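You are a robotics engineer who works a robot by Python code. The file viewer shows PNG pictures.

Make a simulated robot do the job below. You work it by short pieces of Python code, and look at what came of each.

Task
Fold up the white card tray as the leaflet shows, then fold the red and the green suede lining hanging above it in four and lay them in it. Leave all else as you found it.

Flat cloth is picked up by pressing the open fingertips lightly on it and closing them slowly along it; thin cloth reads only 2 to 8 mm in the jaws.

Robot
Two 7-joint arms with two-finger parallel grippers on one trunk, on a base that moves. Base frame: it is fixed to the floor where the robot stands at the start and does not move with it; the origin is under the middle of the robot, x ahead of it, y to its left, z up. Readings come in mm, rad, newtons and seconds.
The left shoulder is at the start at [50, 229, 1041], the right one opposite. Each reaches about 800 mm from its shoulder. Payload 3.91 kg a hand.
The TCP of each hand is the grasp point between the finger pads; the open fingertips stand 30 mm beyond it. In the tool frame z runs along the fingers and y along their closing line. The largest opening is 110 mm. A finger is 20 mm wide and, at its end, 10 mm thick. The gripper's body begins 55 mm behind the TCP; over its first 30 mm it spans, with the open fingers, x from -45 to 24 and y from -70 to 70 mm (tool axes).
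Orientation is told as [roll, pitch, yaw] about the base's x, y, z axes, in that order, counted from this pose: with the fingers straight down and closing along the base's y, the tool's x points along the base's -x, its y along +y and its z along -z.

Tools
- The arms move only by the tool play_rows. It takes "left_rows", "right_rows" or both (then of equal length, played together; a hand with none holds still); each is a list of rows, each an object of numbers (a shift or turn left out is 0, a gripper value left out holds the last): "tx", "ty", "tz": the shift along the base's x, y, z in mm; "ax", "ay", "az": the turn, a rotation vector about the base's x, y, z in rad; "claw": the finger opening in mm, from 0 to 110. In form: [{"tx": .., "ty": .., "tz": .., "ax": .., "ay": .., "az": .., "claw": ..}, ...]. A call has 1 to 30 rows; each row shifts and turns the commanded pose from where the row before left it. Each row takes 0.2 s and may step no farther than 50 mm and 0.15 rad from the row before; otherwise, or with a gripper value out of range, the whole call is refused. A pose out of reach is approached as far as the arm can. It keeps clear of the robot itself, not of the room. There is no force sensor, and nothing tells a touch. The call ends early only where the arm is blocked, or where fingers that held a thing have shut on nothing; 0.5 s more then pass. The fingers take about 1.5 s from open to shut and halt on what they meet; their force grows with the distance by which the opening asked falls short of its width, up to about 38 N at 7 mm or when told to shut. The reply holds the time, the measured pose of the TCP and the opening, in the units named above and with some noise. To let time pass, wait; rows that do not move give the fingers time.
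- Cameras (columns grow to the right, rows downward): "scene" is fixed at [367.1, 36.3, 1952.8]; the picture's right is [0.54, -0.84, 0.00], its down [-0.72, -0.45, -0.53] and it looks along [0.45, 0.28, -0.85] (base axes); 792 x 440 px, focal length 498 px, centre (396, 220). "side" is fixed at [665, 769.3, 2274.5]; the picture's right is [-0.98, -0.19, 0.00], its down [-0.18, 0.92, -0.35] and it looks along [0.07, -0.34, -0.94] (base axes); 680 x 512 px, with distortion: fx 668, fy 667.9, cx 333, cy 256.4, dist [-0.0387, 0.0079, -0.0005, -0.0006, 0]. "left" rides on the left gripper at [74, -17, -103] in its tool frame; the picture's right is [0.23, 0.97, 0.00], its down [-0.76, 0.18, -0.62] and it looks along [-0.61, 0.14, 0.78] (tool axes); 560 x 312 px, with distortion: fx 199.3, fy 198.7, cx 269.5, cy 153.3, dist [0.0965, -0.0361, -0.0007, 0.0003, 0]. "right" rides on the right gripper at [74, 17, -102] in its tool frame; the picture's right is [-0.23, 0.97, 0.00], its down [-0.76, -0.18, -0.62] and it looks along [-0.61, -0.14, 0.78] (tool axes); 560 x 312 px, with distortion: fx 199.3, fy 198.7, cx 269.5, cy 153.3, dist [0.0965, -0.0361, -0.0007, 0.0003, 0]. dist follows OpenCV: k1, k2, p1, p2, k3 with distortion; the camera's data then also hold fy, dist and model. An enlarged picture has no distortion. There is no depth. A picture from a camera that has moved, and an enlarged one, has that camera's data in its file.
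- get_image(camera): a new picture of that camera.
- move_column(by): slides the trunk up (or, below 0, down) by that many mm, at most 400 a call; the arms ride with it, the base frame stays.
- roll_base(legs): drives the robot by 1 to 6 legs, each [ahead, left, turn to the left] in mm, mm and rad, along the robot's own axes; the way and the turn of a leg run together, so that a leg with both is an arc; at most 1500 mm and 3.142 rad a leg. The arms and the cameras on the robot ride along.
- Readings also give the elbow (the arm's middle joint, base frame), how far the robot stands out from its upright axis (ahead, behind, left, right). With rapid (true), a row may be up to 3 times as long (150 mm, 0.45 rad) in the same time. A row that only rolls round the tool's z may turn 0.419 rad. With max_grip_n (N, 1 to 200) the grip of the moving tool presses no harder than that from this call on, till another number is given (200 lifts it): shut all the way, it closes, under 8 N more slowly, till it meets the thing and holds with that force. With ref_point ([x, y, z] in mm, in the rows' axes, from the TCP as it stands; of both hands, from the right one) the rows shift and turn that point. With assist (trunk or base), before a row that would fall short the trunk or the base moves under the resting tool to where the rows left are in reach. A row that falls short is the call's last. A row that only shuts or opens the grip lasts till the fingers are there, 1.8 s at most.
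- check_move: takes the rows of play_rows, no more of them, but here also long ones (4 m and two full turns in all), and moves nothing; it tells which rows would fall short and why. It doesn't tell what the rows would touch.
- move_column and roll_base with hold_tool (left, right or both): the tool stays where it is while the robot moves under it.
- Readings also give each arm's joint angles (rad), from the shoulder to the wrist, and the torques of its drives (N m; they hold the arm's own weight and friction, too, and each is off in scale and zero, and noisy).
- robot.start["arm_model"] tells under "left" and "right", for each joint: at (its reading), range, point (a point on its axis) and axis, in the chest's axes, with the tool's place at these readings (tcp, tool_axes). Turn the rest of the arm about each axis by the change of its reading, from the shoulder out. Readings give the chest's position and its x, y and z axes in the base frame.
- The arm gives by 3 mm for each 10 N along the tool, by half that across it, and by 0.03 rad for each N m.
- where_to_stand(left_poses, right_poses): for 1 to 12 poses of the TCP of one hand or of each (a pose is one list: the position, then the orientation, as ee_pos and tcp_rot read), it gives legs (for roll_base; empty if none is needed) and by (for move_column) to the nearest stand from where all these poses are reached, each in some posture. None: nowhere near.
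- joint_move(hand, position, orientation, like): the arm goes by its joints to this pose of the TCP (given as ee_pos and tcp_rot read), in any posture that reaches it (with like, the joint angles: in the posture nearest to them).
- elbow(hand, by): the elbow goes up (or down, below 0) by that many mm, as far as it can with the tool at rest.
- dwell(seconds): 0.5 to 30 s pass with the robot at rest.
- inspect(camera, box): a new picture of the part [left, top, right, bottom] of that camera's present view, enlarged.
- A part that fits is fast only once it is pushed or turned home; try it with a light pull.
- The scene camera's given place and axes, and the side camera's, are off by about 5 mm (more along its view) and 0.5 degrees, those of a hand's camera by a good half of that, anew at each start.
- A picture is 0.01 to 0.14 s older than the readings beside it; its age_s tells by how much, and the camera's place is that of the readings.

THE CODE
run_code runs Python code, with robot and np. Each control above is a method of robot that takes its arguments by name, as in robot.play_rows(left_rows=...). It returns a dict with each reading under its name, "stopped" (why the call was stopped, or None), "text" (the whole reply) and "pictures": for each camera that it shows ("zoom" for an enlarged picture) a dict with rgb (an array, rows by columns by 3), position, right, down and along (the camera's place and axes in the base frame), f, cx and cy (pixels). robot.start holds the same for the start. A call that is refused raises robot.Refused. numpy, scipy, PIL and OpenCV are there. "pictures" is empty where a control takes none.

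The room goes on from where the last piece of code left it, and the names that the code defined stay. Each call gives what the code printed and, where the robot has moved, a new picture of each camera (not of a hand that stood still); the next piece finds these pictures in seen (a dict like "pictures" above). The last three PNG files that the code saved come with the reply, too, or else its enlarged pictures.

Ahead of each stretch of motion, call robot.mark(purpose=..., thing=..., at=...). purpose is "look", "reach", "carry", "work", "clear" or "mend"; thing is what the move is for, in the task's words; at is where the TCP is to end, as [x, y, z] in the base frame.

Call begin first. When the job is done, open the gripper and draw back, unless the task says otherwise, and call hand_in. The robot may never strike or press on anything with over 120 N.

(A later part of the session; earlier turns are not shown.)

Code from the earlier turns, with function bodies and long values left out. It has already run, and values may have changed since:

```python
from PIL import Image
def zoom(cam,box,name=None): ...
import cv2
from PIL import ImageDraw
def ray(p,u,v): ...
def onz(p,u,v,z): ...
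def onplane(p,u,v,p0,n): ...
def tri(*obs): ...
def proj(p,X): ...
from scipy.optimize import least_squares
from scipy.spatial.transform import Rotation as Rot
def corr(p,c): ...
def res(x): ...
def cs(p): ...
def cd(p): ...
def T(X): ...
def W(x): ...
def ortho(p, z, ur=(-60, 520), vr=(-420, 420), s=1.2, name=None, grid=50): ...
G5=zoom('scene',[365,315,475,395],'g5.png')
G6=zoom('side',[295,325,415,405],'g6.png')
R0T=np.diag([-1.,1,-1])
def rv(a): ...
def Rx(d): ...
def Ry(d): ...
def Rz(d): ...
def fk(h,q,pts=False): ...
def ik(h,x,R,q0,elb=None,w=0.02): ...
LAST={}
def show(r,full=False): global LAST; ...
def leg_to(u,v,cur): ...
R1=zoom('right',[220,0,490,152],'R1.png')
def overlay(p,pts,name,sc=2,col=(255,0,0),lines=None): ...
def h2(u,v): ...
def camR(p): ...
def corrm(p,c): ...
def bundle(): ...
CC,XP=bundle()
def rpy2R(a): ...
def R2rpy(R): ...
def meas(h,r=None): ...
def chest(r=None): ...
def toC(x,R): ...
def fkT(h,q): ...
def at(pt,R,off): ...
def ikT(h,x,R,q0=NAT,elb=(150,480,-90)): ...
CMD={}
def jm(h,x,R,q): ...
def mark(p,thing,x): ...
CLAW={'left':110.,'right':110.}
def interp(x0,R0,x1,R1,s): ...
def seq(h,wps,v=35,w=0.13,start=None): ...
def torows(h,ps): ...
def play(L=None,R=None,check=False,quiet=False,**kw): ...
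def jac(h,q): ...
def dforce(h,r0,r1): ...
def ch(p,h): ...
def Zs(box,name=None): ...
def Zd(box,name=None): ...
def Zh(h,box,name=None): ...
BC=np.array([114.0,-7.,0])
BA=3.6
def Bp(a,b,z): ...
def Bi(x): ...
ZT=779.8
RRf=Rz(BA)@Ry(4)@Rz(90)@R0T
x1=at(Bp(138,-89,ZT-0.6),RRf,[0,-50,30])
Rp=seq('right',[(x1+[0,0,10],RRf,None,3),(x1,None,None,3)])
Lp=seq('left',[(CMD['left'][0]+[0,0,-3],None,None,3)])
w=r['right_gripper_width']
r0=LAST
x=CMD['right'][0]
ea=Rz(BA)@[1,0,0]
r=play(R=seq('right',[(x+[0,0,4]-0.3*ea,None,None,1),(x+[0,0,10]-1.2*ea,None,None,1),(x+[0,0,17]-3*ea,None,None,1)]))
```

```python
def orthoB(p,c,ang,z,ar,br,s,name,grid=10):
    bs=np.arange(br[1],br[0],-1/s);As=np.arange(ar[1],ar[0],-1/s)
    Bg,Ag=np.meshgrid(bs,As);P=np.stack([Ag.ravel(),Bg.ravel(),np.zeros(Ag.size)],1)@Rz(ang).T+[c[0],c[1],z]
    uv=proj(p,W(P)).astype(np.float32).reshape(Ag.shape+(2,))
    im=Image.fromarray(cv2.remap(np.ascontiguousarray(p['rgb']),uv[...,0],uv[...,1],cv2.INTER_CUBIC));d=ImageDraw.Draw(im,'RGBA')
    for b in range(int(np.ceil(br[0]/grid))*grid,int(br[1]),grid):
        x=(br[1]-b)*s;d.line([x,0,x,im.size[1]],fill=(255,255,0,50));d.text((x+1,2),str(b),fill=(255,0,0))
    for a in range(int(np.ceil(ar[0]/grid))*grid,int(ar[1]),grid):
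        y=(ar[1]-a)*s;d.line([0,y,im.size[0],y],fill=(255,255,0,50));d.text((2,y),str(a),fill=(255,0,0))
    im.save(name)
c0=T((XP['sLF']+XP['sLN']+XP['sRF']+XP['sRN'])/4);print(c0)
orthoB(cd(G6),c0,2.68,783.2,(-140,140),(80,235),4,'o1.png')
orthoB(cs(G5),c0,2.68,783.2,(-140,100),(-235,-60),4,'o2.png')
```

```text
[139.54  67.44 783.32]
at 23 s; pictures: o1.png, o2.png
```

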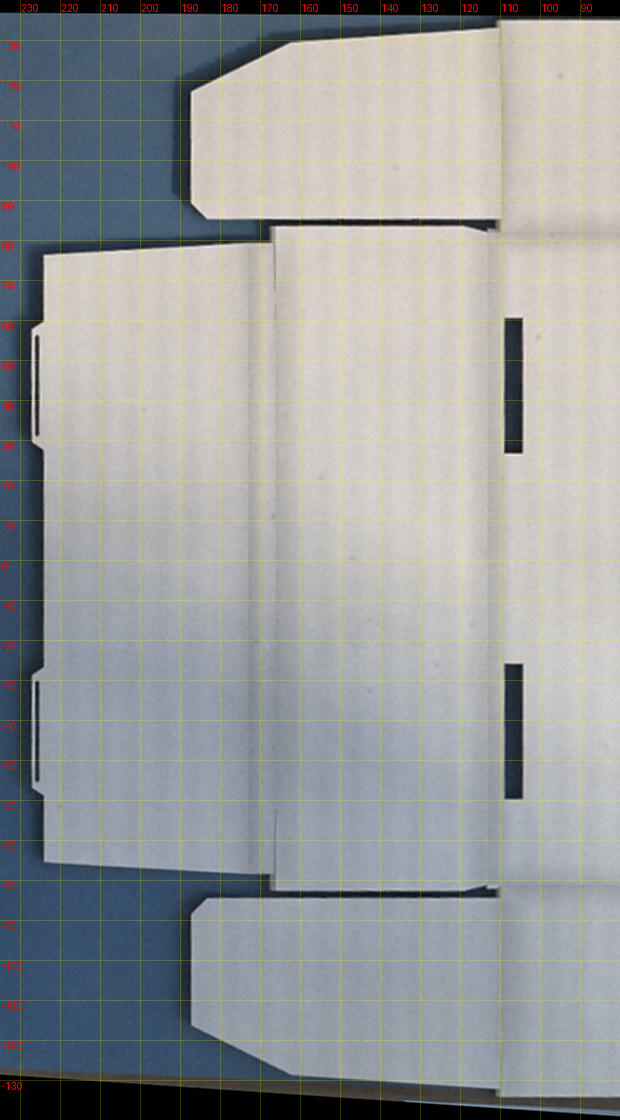

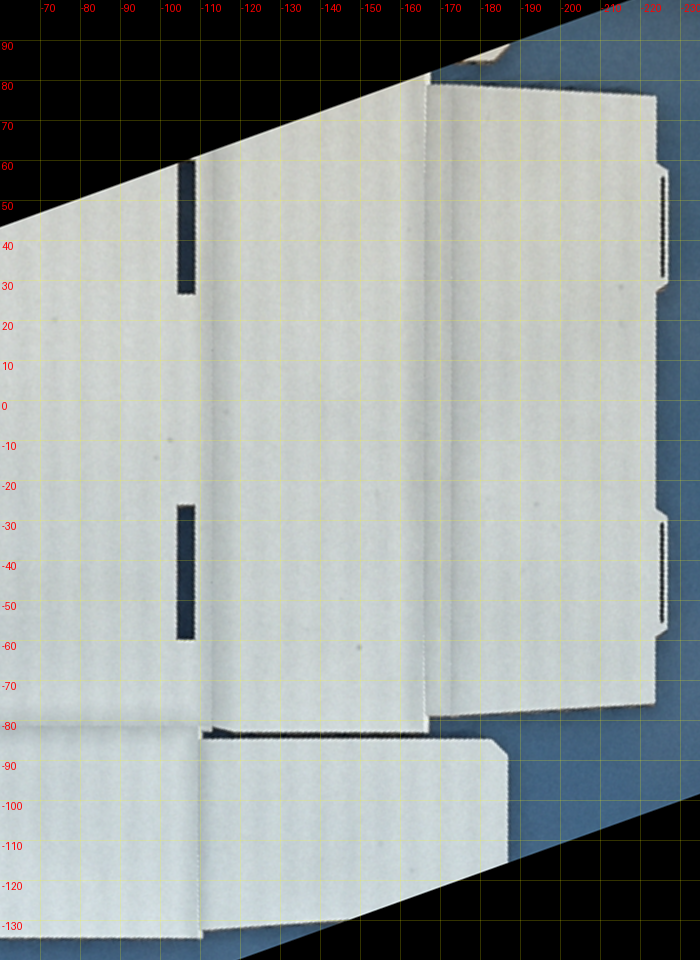

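```python
ZC=782.6
ST=dict(u=113.0,v=-7.,ang=3.2,F=18,N=0,eFL=0,eFR=0,eNL=0,eNR=0,oL=0,oR=0,tL=0,tR=0,iL=0,iR=0,z=ZC)
def model(S):
    K={};Ls=[]
    c=np.array([S['u'],S['v'],S['z']]);Rb=Rz(S['ang'])
    def w(p): return np.array(p,float)@Rb.T+c
    Ls.append(w([[81.3,113,0],[81.3,-113,0],[-81.3,-113,0],[-81.3,113,0],[81.3,113,0]]))
    for sa,A in((1,'F'),(-1,'N')):
        f=np.radians(S[A]);e1=np.array([sa*np.cos(f),0,np.sin(f)]);n=np.array([-sa*np.sin(f),0,np.cos(f)]);o=np.array([sa*81.3,0,0]);eb=np.array([0,1.,0])
        Ls.append(w([o+110.7*eb,o+110.7*eb+53.1*e1,o-110.7*eb+53.1*e1,o-110.7*eb]))
        for sb,B in((1,'L'),(-1,'R')):
            K['w'+B+A]=w(o+sb*110.7*eb+53.1*e1)
            g=np.radians(S['e'+A+B]);e2=sb*eb*np.cos(g)+n*np.sin(g);o2=o+sb*109.7*eb
            P=w([o2+h*e1+l*e2 for h,l in((3.7,0),(3.7,73.3),(7.7,77.3),(35.7,77.3),(48,52.3),(51.3,0))]);Ls.append(P)
            for i,p in enumerate(P): K['e%s%s%d'%(B,A,i)]=p
            K['s'+B+A]=w([sa*43.3,sb*106.5,0])
            Ls.append(w([[sa*26.5,sb*104.3,0],[sa*60,sb*104.3,0],[sa*60,sb*108.8,0],[sa*26.5,sb*108.8,0],[sa*26.5,sb*104.3,0]]))
    for sb,B in((1,'L'),(-1,'R')):
        ea=np.array([1.,0,0]);p0=np.array([0,sb*113.,0]);f=0;ps=[p0]
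        for k,l in(('o',53.2),('t',6.3),('i',51.5)):
            f+=np.radians(S[k+B]);d=np.array([0,sb*np.cos(f),np.sin(f)]);ps.append(ps[-1]+l*d)
        Ls.append(w([ps[0]+83*ea,ps[1]+83*ea,ps[1]-83*ea,ps[0]-83*ea]))
        Ls.append(w([ps[1]+79*ea,ps[2]+79*ea,ps[3]+76*ea,ps[3]-76*ea,ps[2]-79*ea,ps[1]-79*ea]));Ls.append(w([ps[2]+79*ea,ps[2]-79*ea]))
        for sa,A in((1,'F'),(-1,'N')):
            K['i'+B+A]=w(ps[3]+sa*76*ea);K['o'+B+A]=w(ps[1]+sa*83*ea)
            Ls.append(w([ps[3]+sa*27*ea,ps[3]+3*d+sa*29*ea,ps[3]+3*d+sa*57.5*ea,ps[3]+sa*59.5*ea]))
    return K,Ls
def ov(p,name,S=None,sc=None,extra=None):
    K,Ls=model(S or ST);sc=sc or (2 if p['rgb'].shape[1]<600 else 1.5)
    im=Image.fromarray(p['rgb']).resize((int(p['rgb'].shape[1]*sc),int(p['rgb'].shape[0]*sc)),Image.BICUBIC);d=ImageDraw.Draw(im,'RGBA')
    for L in Ls+(extra or []):
        L=np.array(L,float);L=np.concatenate([np.linspace(L[i],L[i+1],12) for i in range(len(L)-1)]);X=W(L)
        ok=((X-p['position'])@p['along'])>0.3*np.linalg.norm(X-p['position'],axis=1)
        uv=(proj(p,X)+0.5)*sc-0.5
        for i in range(len(uv)-1):
            if ok[i] and ok[i+1]: d.line([tuple(uv[i]),tuple(uv[i+1])],fill=(255,0,0,150))
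    im.save(name)
def fit(obs,keys,sc=1):
    def f(x):
        S=dict(ST);S.update(zip(keys,x));K,_=model(S)
        return np.concatenate([proj(p,W(K[n]))[0]-[(u+.5)/s-.5,(v+.5)/s-.5] for p,s,n,u,v in obs])
    s=least_squares(f,[ST[k]+0.01 for k in keys]);ST.update(zip(keys,map(float,s.x)));print({k:round(ST[k],1) for k in keys},'rms',np.sqrt(np.mean(s.fun**2)).round(2))
pa=Zs([290,270,500,430]);pb=Zd([290,165,440,370]);pr=ch(seen['right'],'right')
ov(pa,'o1.png');ov(pb,'o2.png');ov(pr,'o3.png')
```

```text
at 23 s; pictures: o1.png, o2.png, o3.png
```

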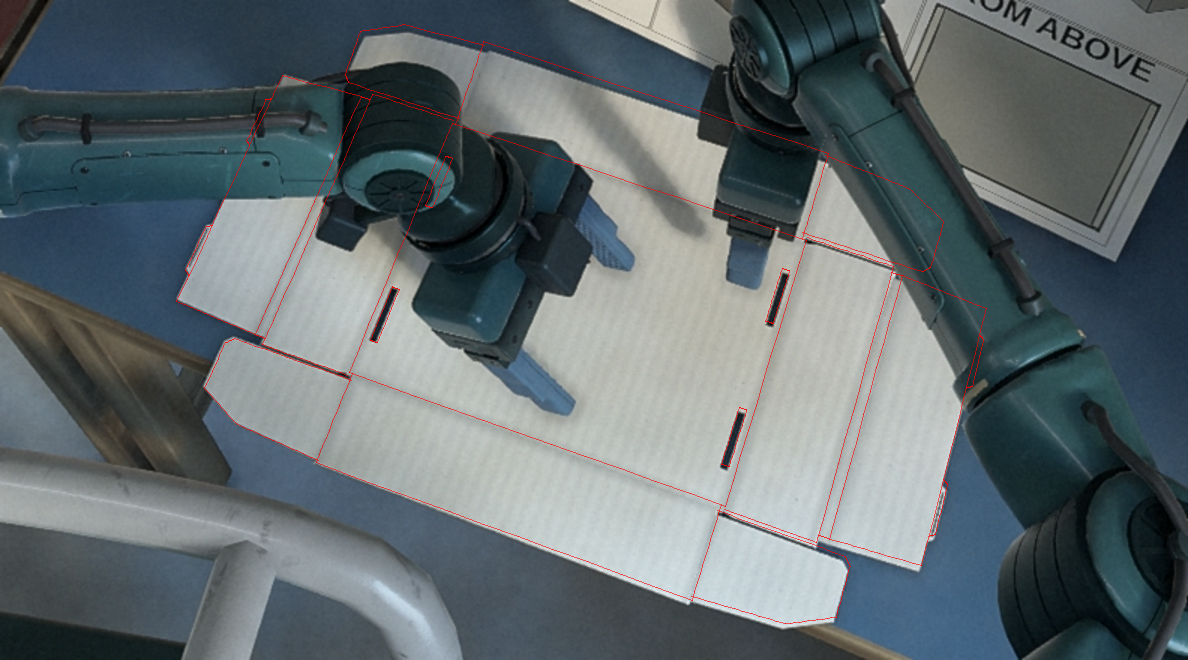

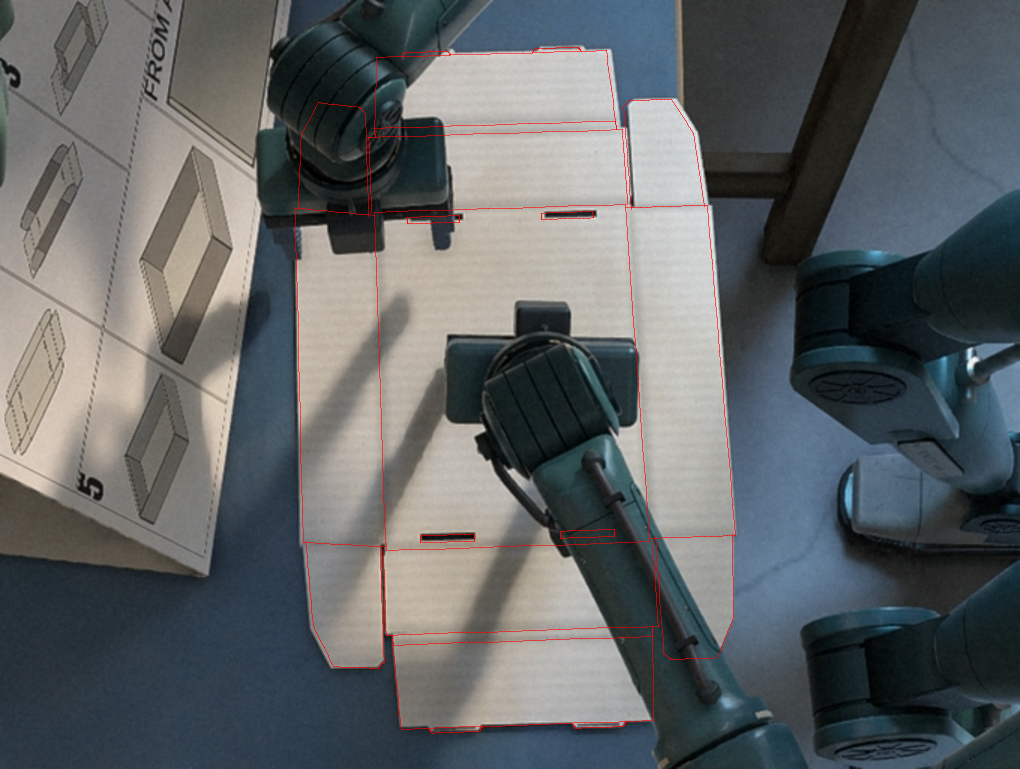

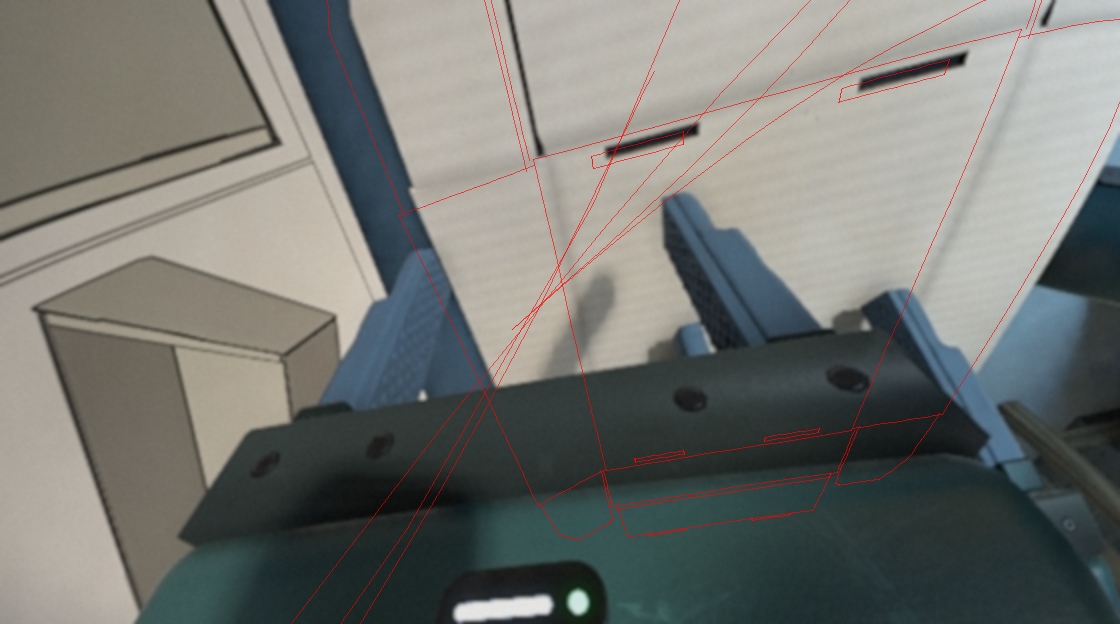

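```python
pa=Zs([310,265,410,325],'z1.png');pb=Zd([295,285,385,365],'z2.png');pl=Zh('left',[290,60,560,212],'z3.png')
```

```text
at 23 s; pictures: z1.png, z2.png, z3.png
```

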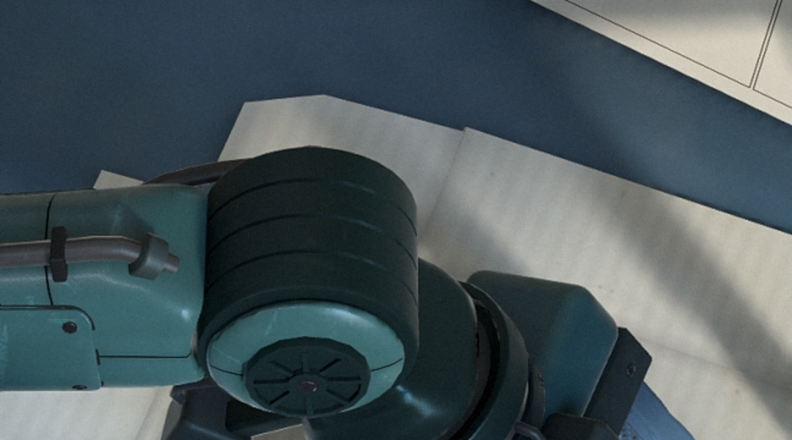

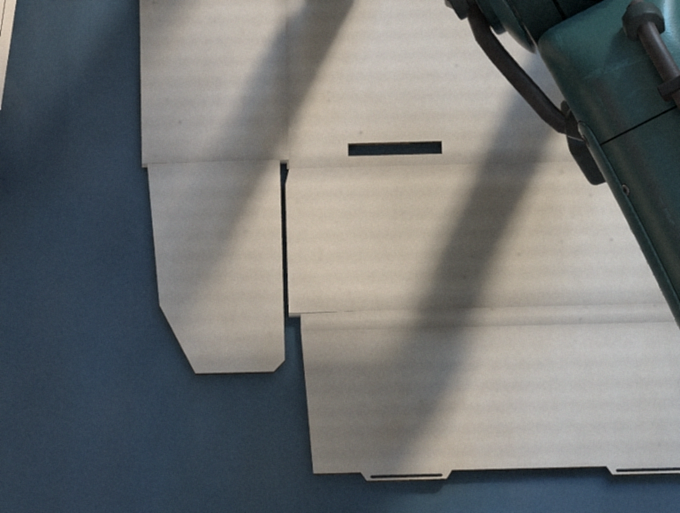

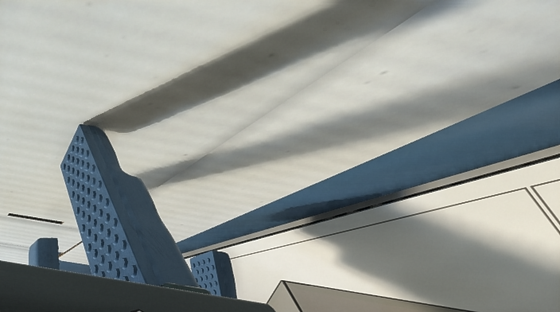

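```python
pa=Zs([290,270,500,430]);pb=Zd([290,165,440,370])
obs=[(pa,1.5,n,u,v) for n,u,v in [('sLN',384,315),('sRF',777,298),('sRN',733,440),('wLN',316,462),('wRN',690,603),('iLN',177,300),('iRN',919,571),('wLF',482,52)]]+[(pb,1.5,n,u,v) for n,u,v in [('sLF',447,538),('sRN',570,213),('wLF',303,545),('iLF',400,727),('iRN',611,49),('wRN',712,204)]]
fit(obs,['u','v','ang','F'])
S0_=dict(ST)
fit([(pr,2,'sRF',652,141),(pr,2,'sRN',913,71),(pr,2,'wRF',410,188)],['u','v','ang','z'])
SR_=dict(ST);ST.update(S0_)
print(CMD['left'][0],CMD['right'][0])
# table edge as the right/left hand cameras and the side camera saw it
for p,pts in((corrm(R1,CC[3]),[h2(0,150),h2(540,5),h2(0,132),h2(480,0)]),):
    for uv in pts: print(T(onz(p,*uv,780)))
print('chest front',T(onz(cd(seen['side']),508,205,1150)),T(onz(cd(seen['side']),508,205,1050)),'knee',T(onz(cd(seen['side']),441,250,400)))
```

```text
{'u': 111.7, 'v': -7.4, 'ang': 2.9, 'F': 2.3} rms 1.1
{'u': 108.6, 'v': -9.3, 'ang': 2.6, 'z': 782.6} rms 0.32
[100.    -4.75 806.18] [206.63 -90.35 830.41]
[   2.21 -153.25  780.  ]
[  2.98  83.7  780.  ]
[  -4.43 -150.52  780.  ]
[ -4.28  59.72 780.  ]
chest front [-135.08    0.1  1150.  ] [-163.03  -45.92 1050.  ] knee [-132.53 -192.2   400.  ]
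at 23 s; pictures: 058_zoom.png, 059_zoom.png
```

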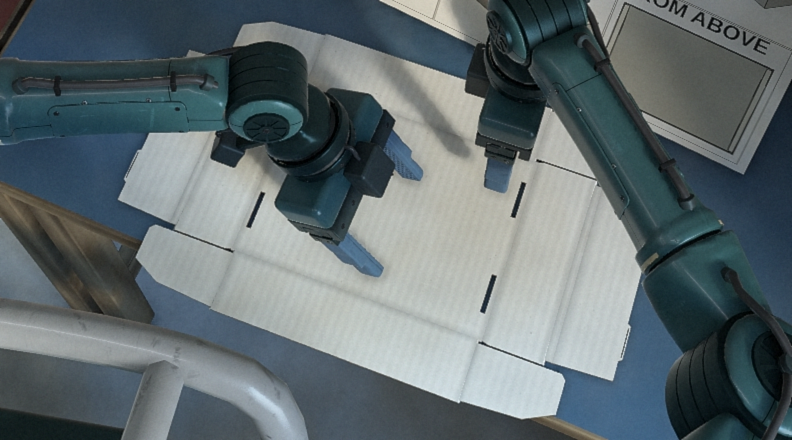

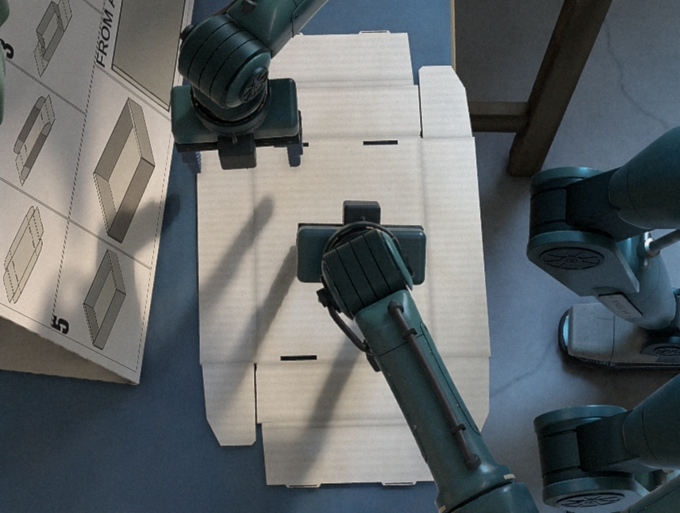

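```python
import os
print(sorted(os.listdir('.'))[-60:])
pl=ch(robot.get_image(camera='left')['pictures']['left'],'left')
pl2=Zh('left',[300,90,560,200]);pl3=Zh('left',[170,130,370,200])
S=dict(ST);S['F']=0
ov(pl2,'o1.png',S);ov(pl3,'o2.png',S)
pr2=Zh('right',[150,0,330,130]);S=dict(SR_);S['F']=0;ov(pr2,'o3.png',S)
```

```text
['.link', '.mark', '.new', '.shown', 'L0.png', 'L1.png', 'R0.png', 'R1.png', 'S0.png', 'a1.png', 'a2.png', 'b0.png', 'blank.png', 'blank2.png', 'c1.png', 'c2.png', 'c3.png', 'g1.png', 'g2.png', 'g3.png', 'g4.png', 'g5.png', 'g6.png', 'l1.png', 'l2.png', 'l3.png', 'leaf.png', 'now.json', 'o1.png', 'o2.png', 'o3.png', 'pics', 'printed.txt', 'z1.png', 'z2.png', 'z3.png']
at 23 s; pictures: o1.png, o2.png, o3.png
```

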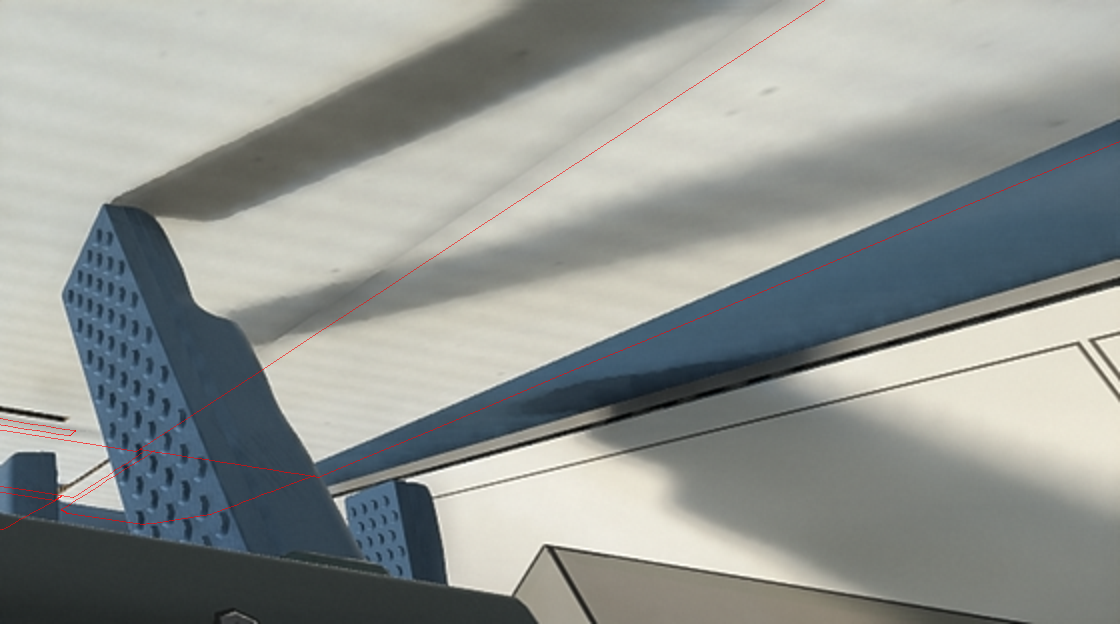

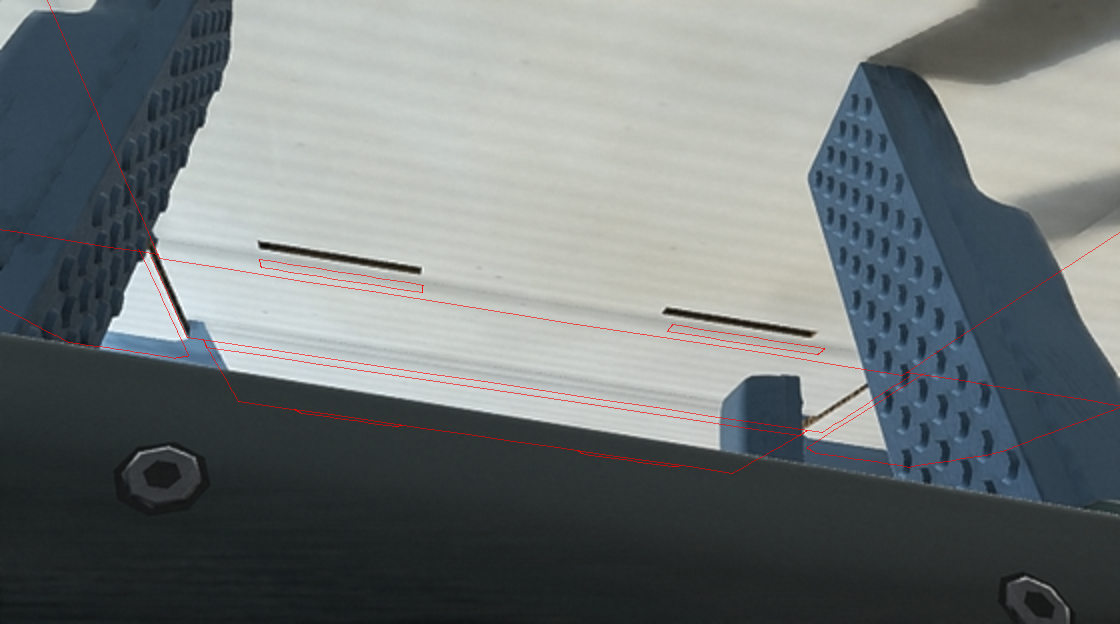

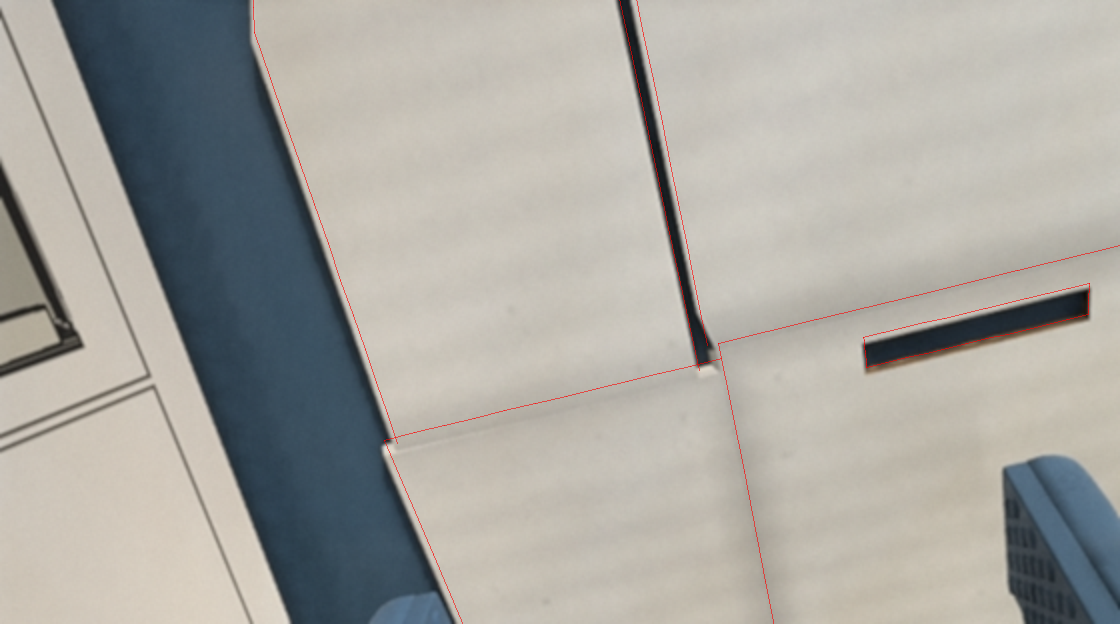

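```python
def setB(S):
    global BC,BA
    BC=np.array([S['u'],S['v'],0.]);BA=S['ang']
setB(SR_)
ZM=781.3   # mid-plane of the card
def wallpose(sa,phi,lam,m,b,w,ext=0):
    """pad tip of the outer finger sweeping long wall sa (+1 far, -1 near); right hand"""
    f=np.radians(phi);l=np.radians(lam)
    e1=np.array([sa*np.cos(f),0,np.sin(f)]);n=np.array([sa*np.sin(f),0,-np.cos(f)])
    E=np.array([sa*81.3,b,ZM])+53.1*e1+1.3*n
    d=np.array([-sa*np.sin(l),0,-np.cos(l)]) if phi<90-lam else -e1
    tip=E+m*d+np.array([sa*ext,0,0])
    R=Rz(BA)@Ry(sa*lam)@Rz(90)@R0T
    return at(Bp(*tip),R,[0,-sa*w/2,30]),R
x0,R0_=wallpose(-1,0,25,14,-82,90,ext=7)
xs=CMD['right'][0]
wps=[(xs+[-25,-4,18],None,90,1),(x0+[5,0,32],R0_,None,6),(x0,None,None,2)]
Rp=seq('right',wps)
arc=[wallpose(-1,p,25,14,-82,90)+(None,1) for p in (0,6,14,24,36,48,60,72,84,94,103)]
Rall=seq('right',wps+arc)
play(R=Rall,check=True)
for x,R,c in Rall[:10]: print((x+R@[0,45,30]).round(),(x+R@[0,-45,30]).round())
mark('reach','white card tray, near wall',x0)
r=play(R=Rp,max_grip_n=15)
Z=Zh('right',[250,20,470,170],'z1.png')
```

```text
every row is in reach
[135. -97. 822.] [224. -92. 815.]
[109. -97. 817.] [198. -92. 819.]
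[ 83. -97. 813.] [172. -92. 822.]
[ 57. -97. 809.] [146. -93. 826.]
[ 32. -97. 806.] [119. -93. 829.]
[  7. -97. 802.] [ 91. -93. 833.]
[-18. -97. 799.] [ 63. -94. 837.]
[-20. -97. 783.] [ 61. -94. 821.]
[-23. -97. 767.] [ 58. -94. 805.]
[-16. -97. 767.] [ 65. -93. 805.]
t=25.3 stopped=None
 left T=[ 99.9  -4.4 811.6] w=79.9 q=[ 0.96  0.54 -1.34  1.72  1.28 -1.11 -0.51] tq=[ 9.16  0.32  2.44 -0.37 -0.55  0.23 -0.08]
 right T=[  5.  -95.7 814.1] w=90.2 q=[ 0.88  0.55 -1.57  2.25  0.44 -1.66  0.02] tq=[ 7.17  2.19  5.18  4.73 -0.37 -0.08  0.07]
  lag right [-0.1  0.4  0.6] [-2. -4.  2.]
at 25 s; pictures: scene, right, side, z1.png
```

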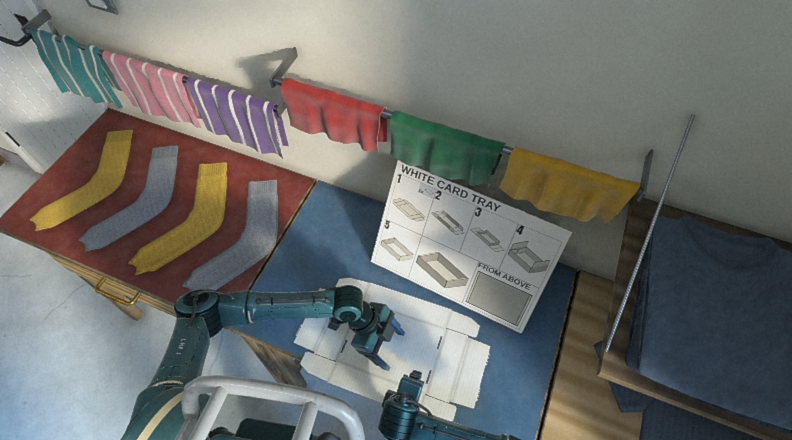

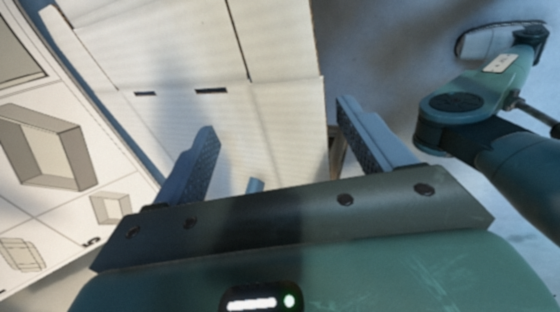

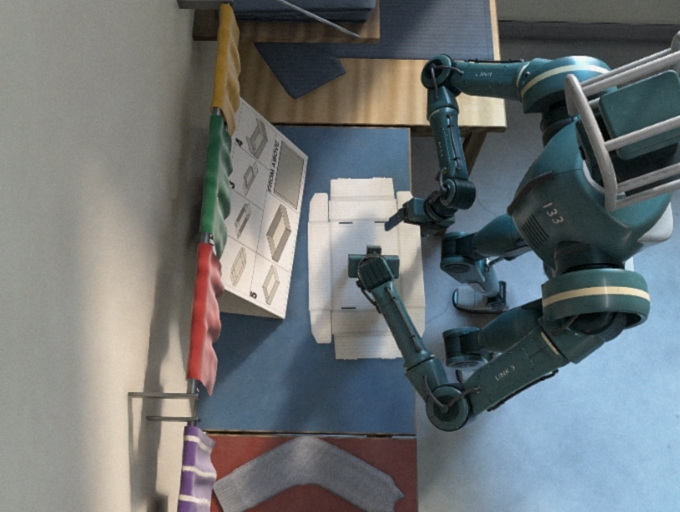

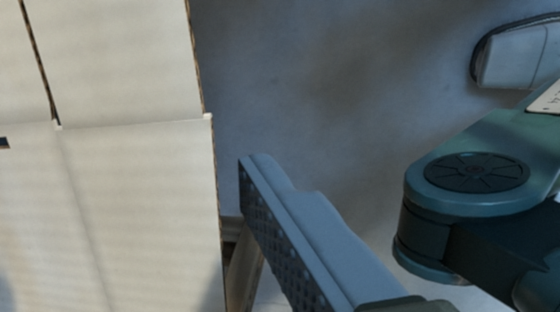

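```python
pr=ch(seen['right'],'right')
ST.update(SR_);ST['F']=0
fit([(pr,1,'sRF',145,93.5),(pr,1,'sRN',211,90.5),(Z,1,'wRN',211,115),(Z,1,'eRN0',57,121)],['u','v','ang','z'])
ov(pr,'o1.png')
x,R=meas('right');print('pad at card level',x+R@[0,45,30-15.5], 'edge',model(ST)[0]['wRN'])
```

```text
{'u': 107.9, 'v': -9.0, 'ang': 2.6, 'z': 781.0} rms 2.94
pad at card level [-29.49 -97.41 781.81] edge [ -21.25 -125.74  781.01]
at 25 s; pictures: o1.png
```

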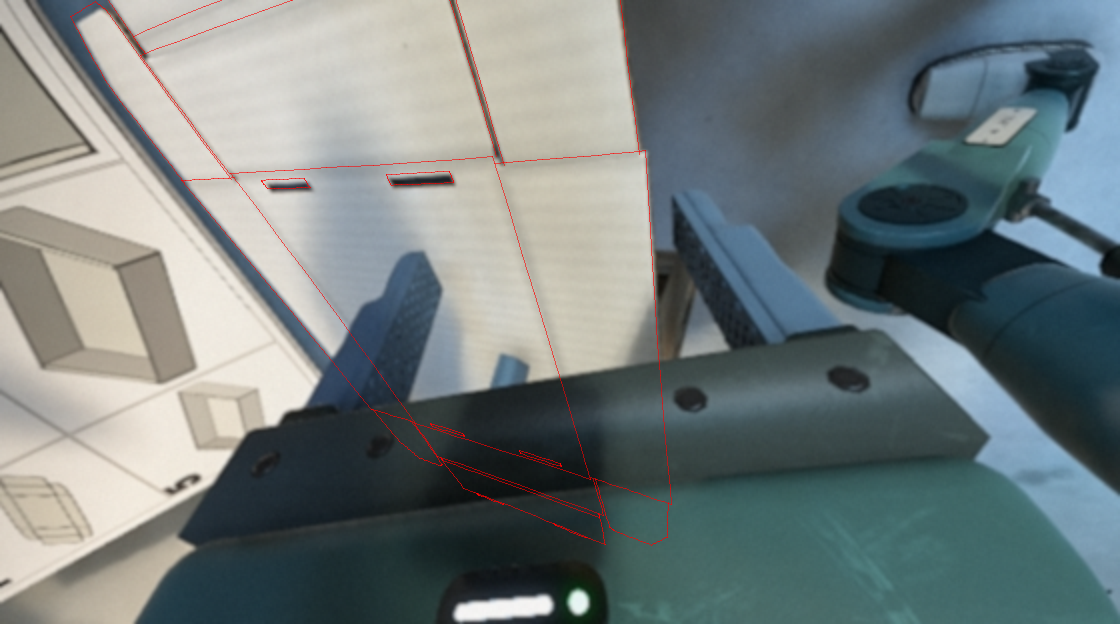

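```python
r0=LAST
arc=[wallpose(-1,p,25,14,-82,90)+(None,1) for p in (0,6,14,24,36,48,60,72,84,94,103)]
mark('work','white card tray, near wall',arc[-1][0])
r=play(R=seq('right',arc))
print(dforce('right',r0,r),dforce('left',r0,r))
pa=Zs([290,270,500,430]);pb=Zd([290,165,440,370])
ST.update(S0_);ST.update(F=0,N=103)
ov(pa,'o1.png');ov(pb,'o2.png')
```

```text
t=27.9 stopped=None
 left T=[103.3  -4.7 811.9] w=79.4 q=[ 0.96  0.54 -1.34  1.71  1.28 -1.1  -0.51] tq=[ 7.32  0.21  0.84  2.15  0.74 -0.82 -0.2 ]
 right T=[ 64.1 -93.  866.4] w=91.0 q=[ 1.02  0.54 -1.43  2.16  0.67 -1.66 -0.11] tq=[10.15  1.71  7.29  0.19 -2.02  0.23  0.01]
  lag right [-2.7  0.3  0.5] [-1. 13.  7.]
[11.8   1.98 -2.94] [-9.36  3.4   3.67]
at 28 s; pictures: scene, right, left, side, o1.png, o2.png
```

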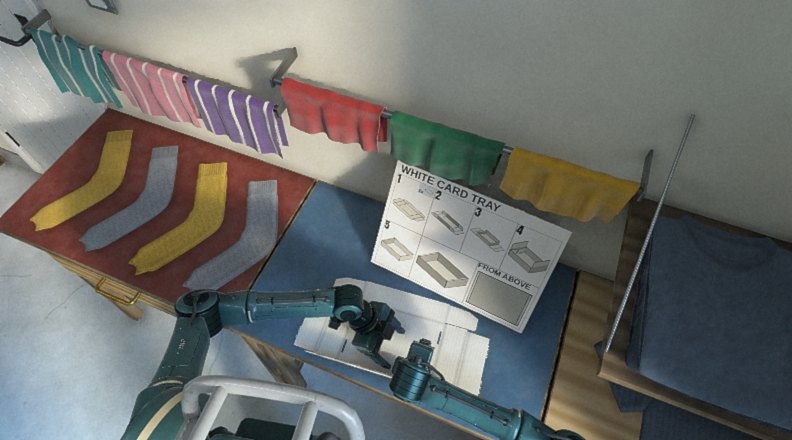

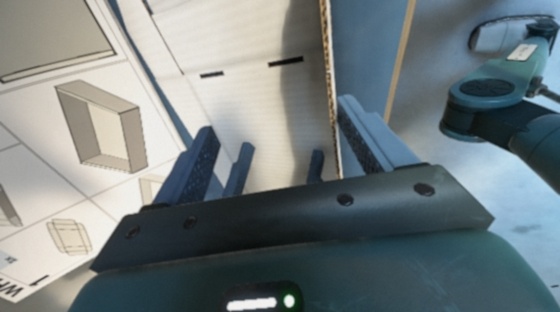

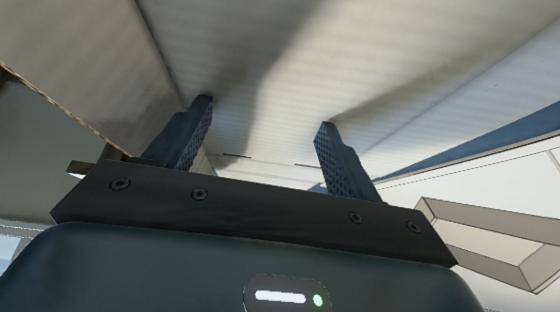

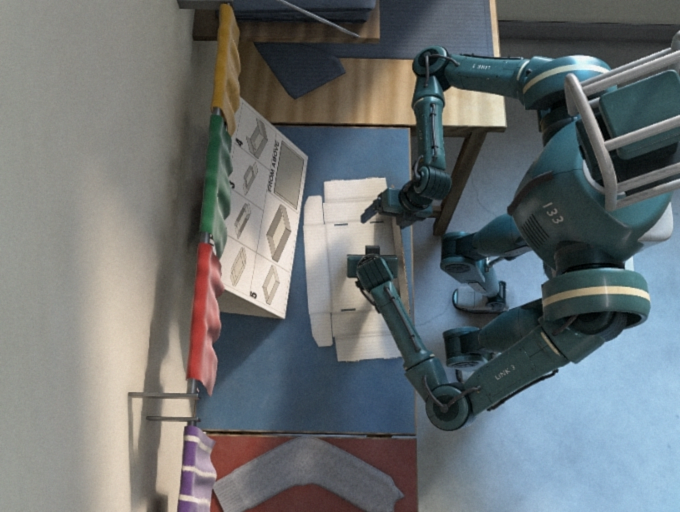

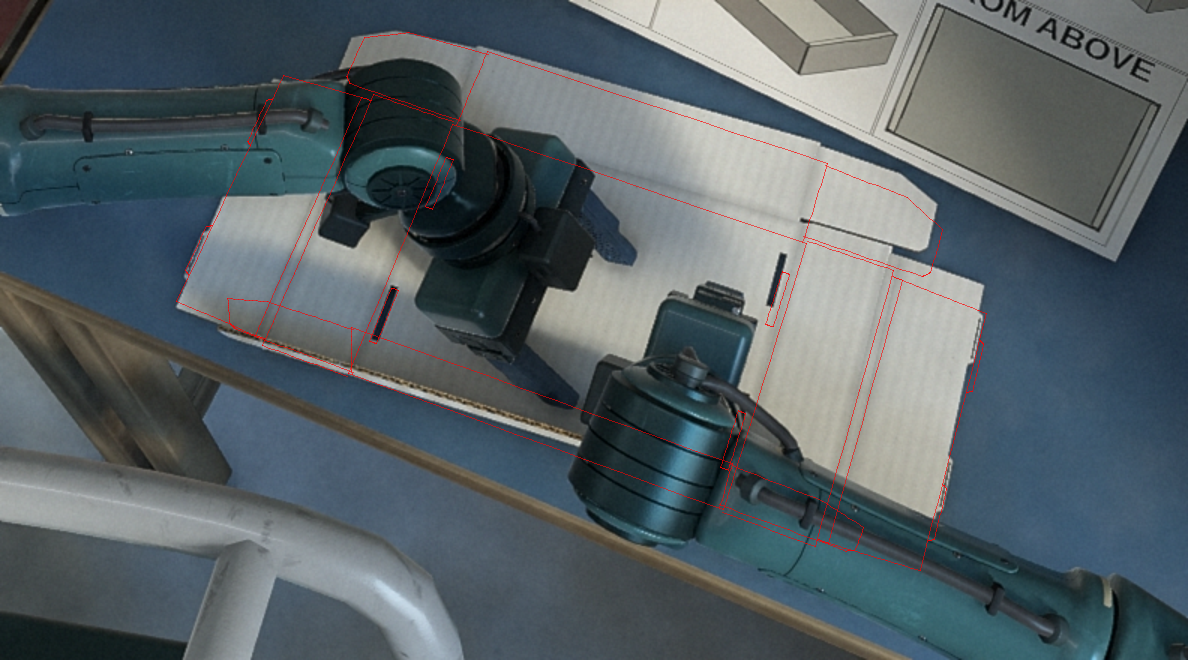

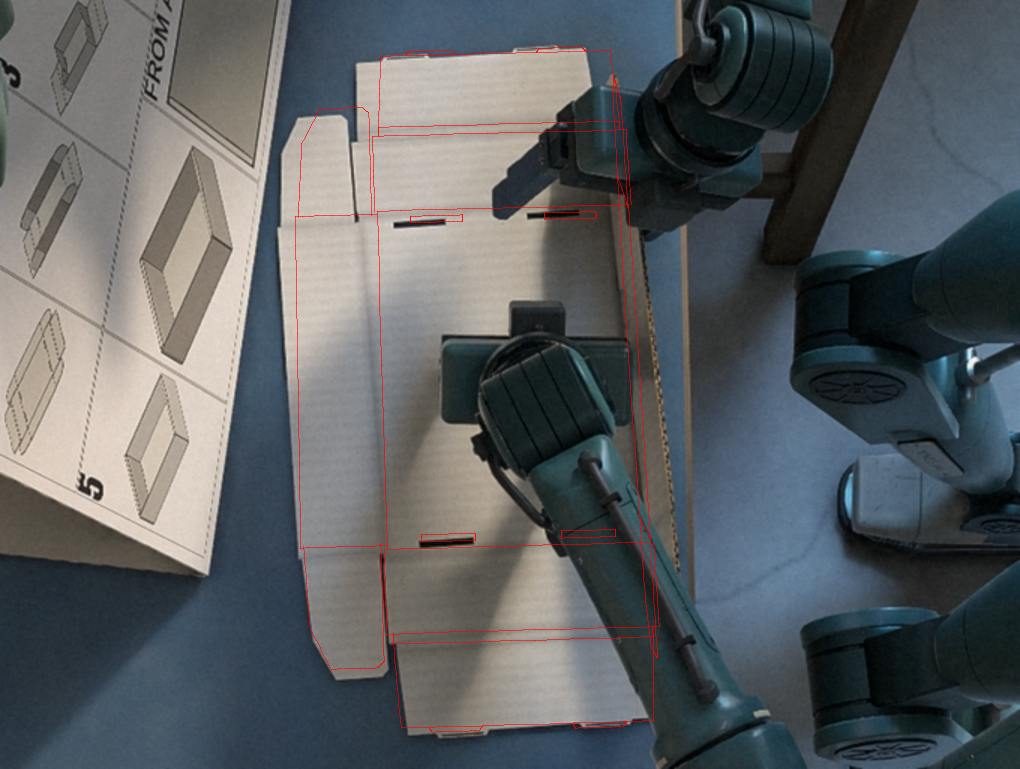

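```python
ST.update(N=80)
obs=[(pa,1.5,n,u,v) for n,u,v in [('sLN',384,313),('sRF',776,280),('iLN',177,307),('iRF',983,285),('wLF',477,46),('wRF',822,143)]]+[(pb,1.5,n,u,v) for n,u,v in [('sLF',446,542),('sRF',419,223),('wLF',299,558),('iLF',408,735),('iRF',357,64),('wRF',278,228),('iRN',585,47)]]
fit(obs,['u','v','ang'])
fit([(pa,1.5,'eLN3',219,328),(pb,1.5,'eRN3',613,76)],['N'])
S0_=dict(ST);ov(pa,'o1.png');ov(pb,'o2.png')
pr=ch(seen['right'],'right')
fit([(pr,1,'sRF',212,74.5),(pr,1,'sRN',286,62)],['u','v','ang','z']);SR_=dict(ST);ov(pr,'o3.png')
```

```text
{'u': 117.9, 'v': -5.5, 'ang': 5.4} rms 0.64
{'N': 79.0} rms 0.6
{'u': 113.9, 'v': -5.3, 'ang': 5.5, 'z': 780.1} rms 0.0
at 28 s; pictures: o1.png, o2.png, o3.png
```

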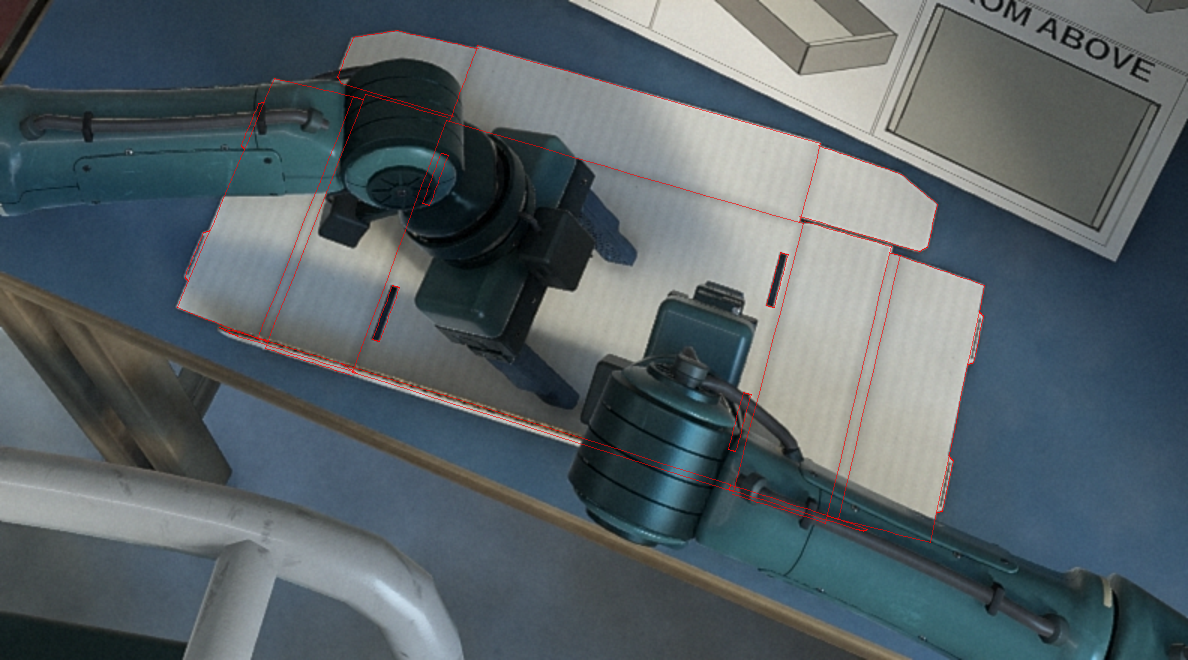

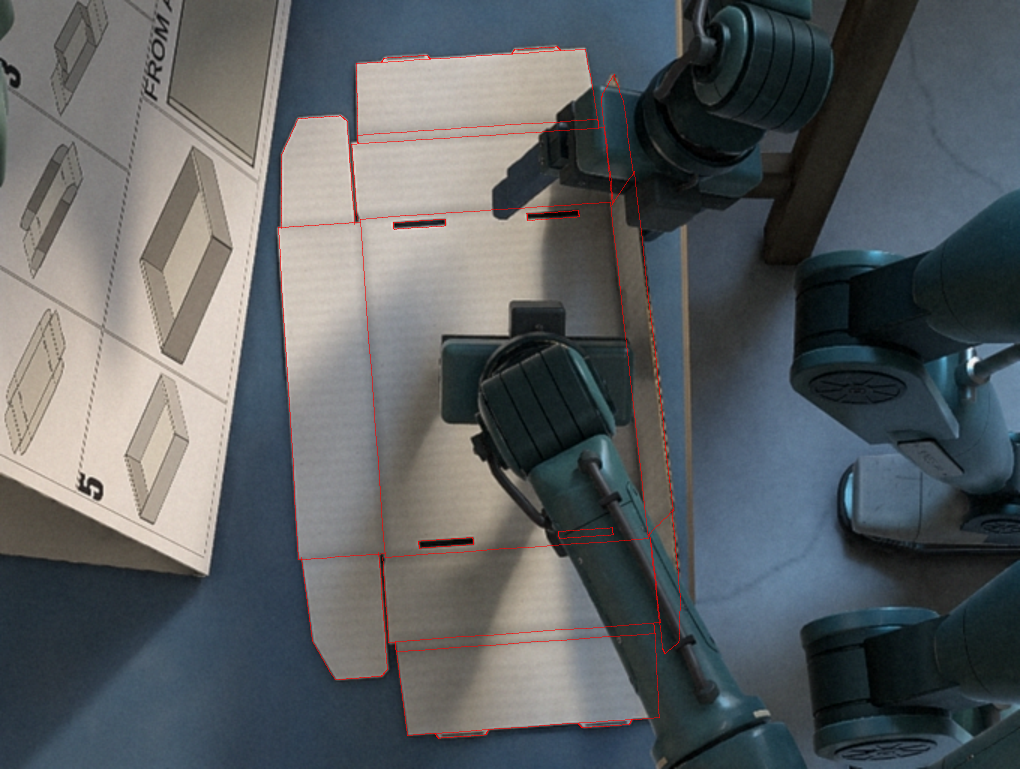

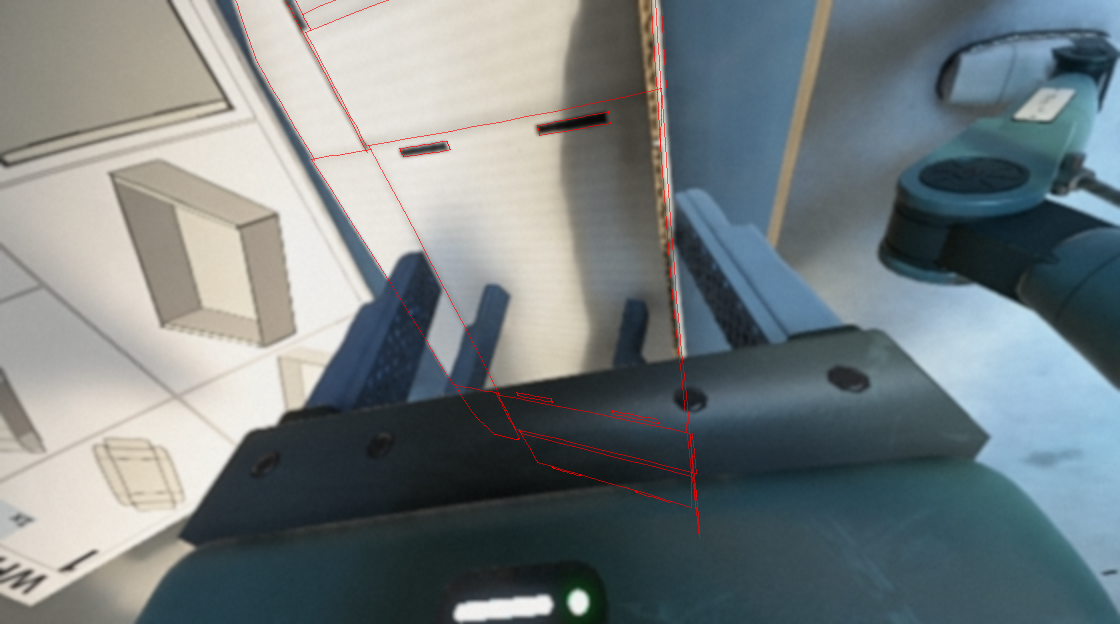

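```python
def seq(h,wps,v=35,w=0.13,start=None,lin=True):
    x,R=(start or CMD[h])[:2];c=CLAW[h] if start is None or len(start)<3 else start[2];out=[]
    for wp in wps:
        wp=list(wp)+[None]*(4-len(wp))
        x1=x if wp[0] is None else np.array(wp[0],float);R1=R if wp[1] is None else wp[1];c1=c if wp[2] is None else float(wp[2])
        nmin=max(np.linalg.norm(x1-x)/48,Rot.from_matrix(R1@R.T).magnitude()/0.145)
        n=wp[3] or max(np.linalg.norm(x1-x)/v,Rot.from_matrix(R1@R.T).magnitude()/w,abs(c1-c)/15,1)
        n=int(np.ceil(max(n,nmin)-1e-6))
        for i in range(1,n+1):
            ci=c+(c1-c)*i/n if (lin and abs(c1-c)/n>=4 and min(c,c1)>=12) else c1
            out.append(interp(x,R,x1,R1,i/n)+(ci,))
        x,R,c=x1,R1,c1
    return out
BC=np.array([113.6,-6.0,0]);BA=5.4
def wrench(h,sa,phi,b,r=14,dz=0,tilt=0):
    f=np.radians(phi);e1=np.array([sa*np.cos(f),0,np.sin(f)])
    sg=1 if h=='left' else -1
    R=Rz(BA)@Ry(sa*(90-phi))@Rx(-sg*tilt)@Rz(-90*sg)@R0T
    return at(Bp(*(np.array([sa*81.3,b,ZM-1+dz])+r*e1)),R,[0,0,30]),R
x,R=wrench('right',-1,62,-78,r=19)
mark('reach','white card tray, near wall',x)
r0=LAST
r=play(R=seq('right',[(x,R,34,5),(None,None,None,1)]))
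print(dforce('right',r0,r),dforce('left',r0,r))
pa=Zs([290,270,500,430]);pb=Zd([290,165,440,370])
ST.update(S0_);ST.update(N=62)
ov(pa,'o1.png');ov(pb,'o2.png')
```

```text
t=29.5 stopped=None
 left T=[102.9  -4.7 811.9] w=79.7 q=[ 0.96  0.54 -1.34  1.71  1.28 -1.1  -0.51] tq=[ 7.66  0.04  1.    1.64  0.56 -0.76 -0.22]
 right T=[ 16.  -93.4 823.2] w=60.0 q=[ 0.9   0.56 -1.58  2.25  0.42 -1.64 -0.03] tq=[ 7.55  1.17  5.7   3.25 -1.27  0.03  0.08]
  lag right [-1.1  0.1 -0.4] [-2.  4.  0.]
[-7.8  -1.54  3.81] [ 1.15 -0.26 -0.52]
at 30 s; pictures: scene, right, side, o1.png, o2.png
```

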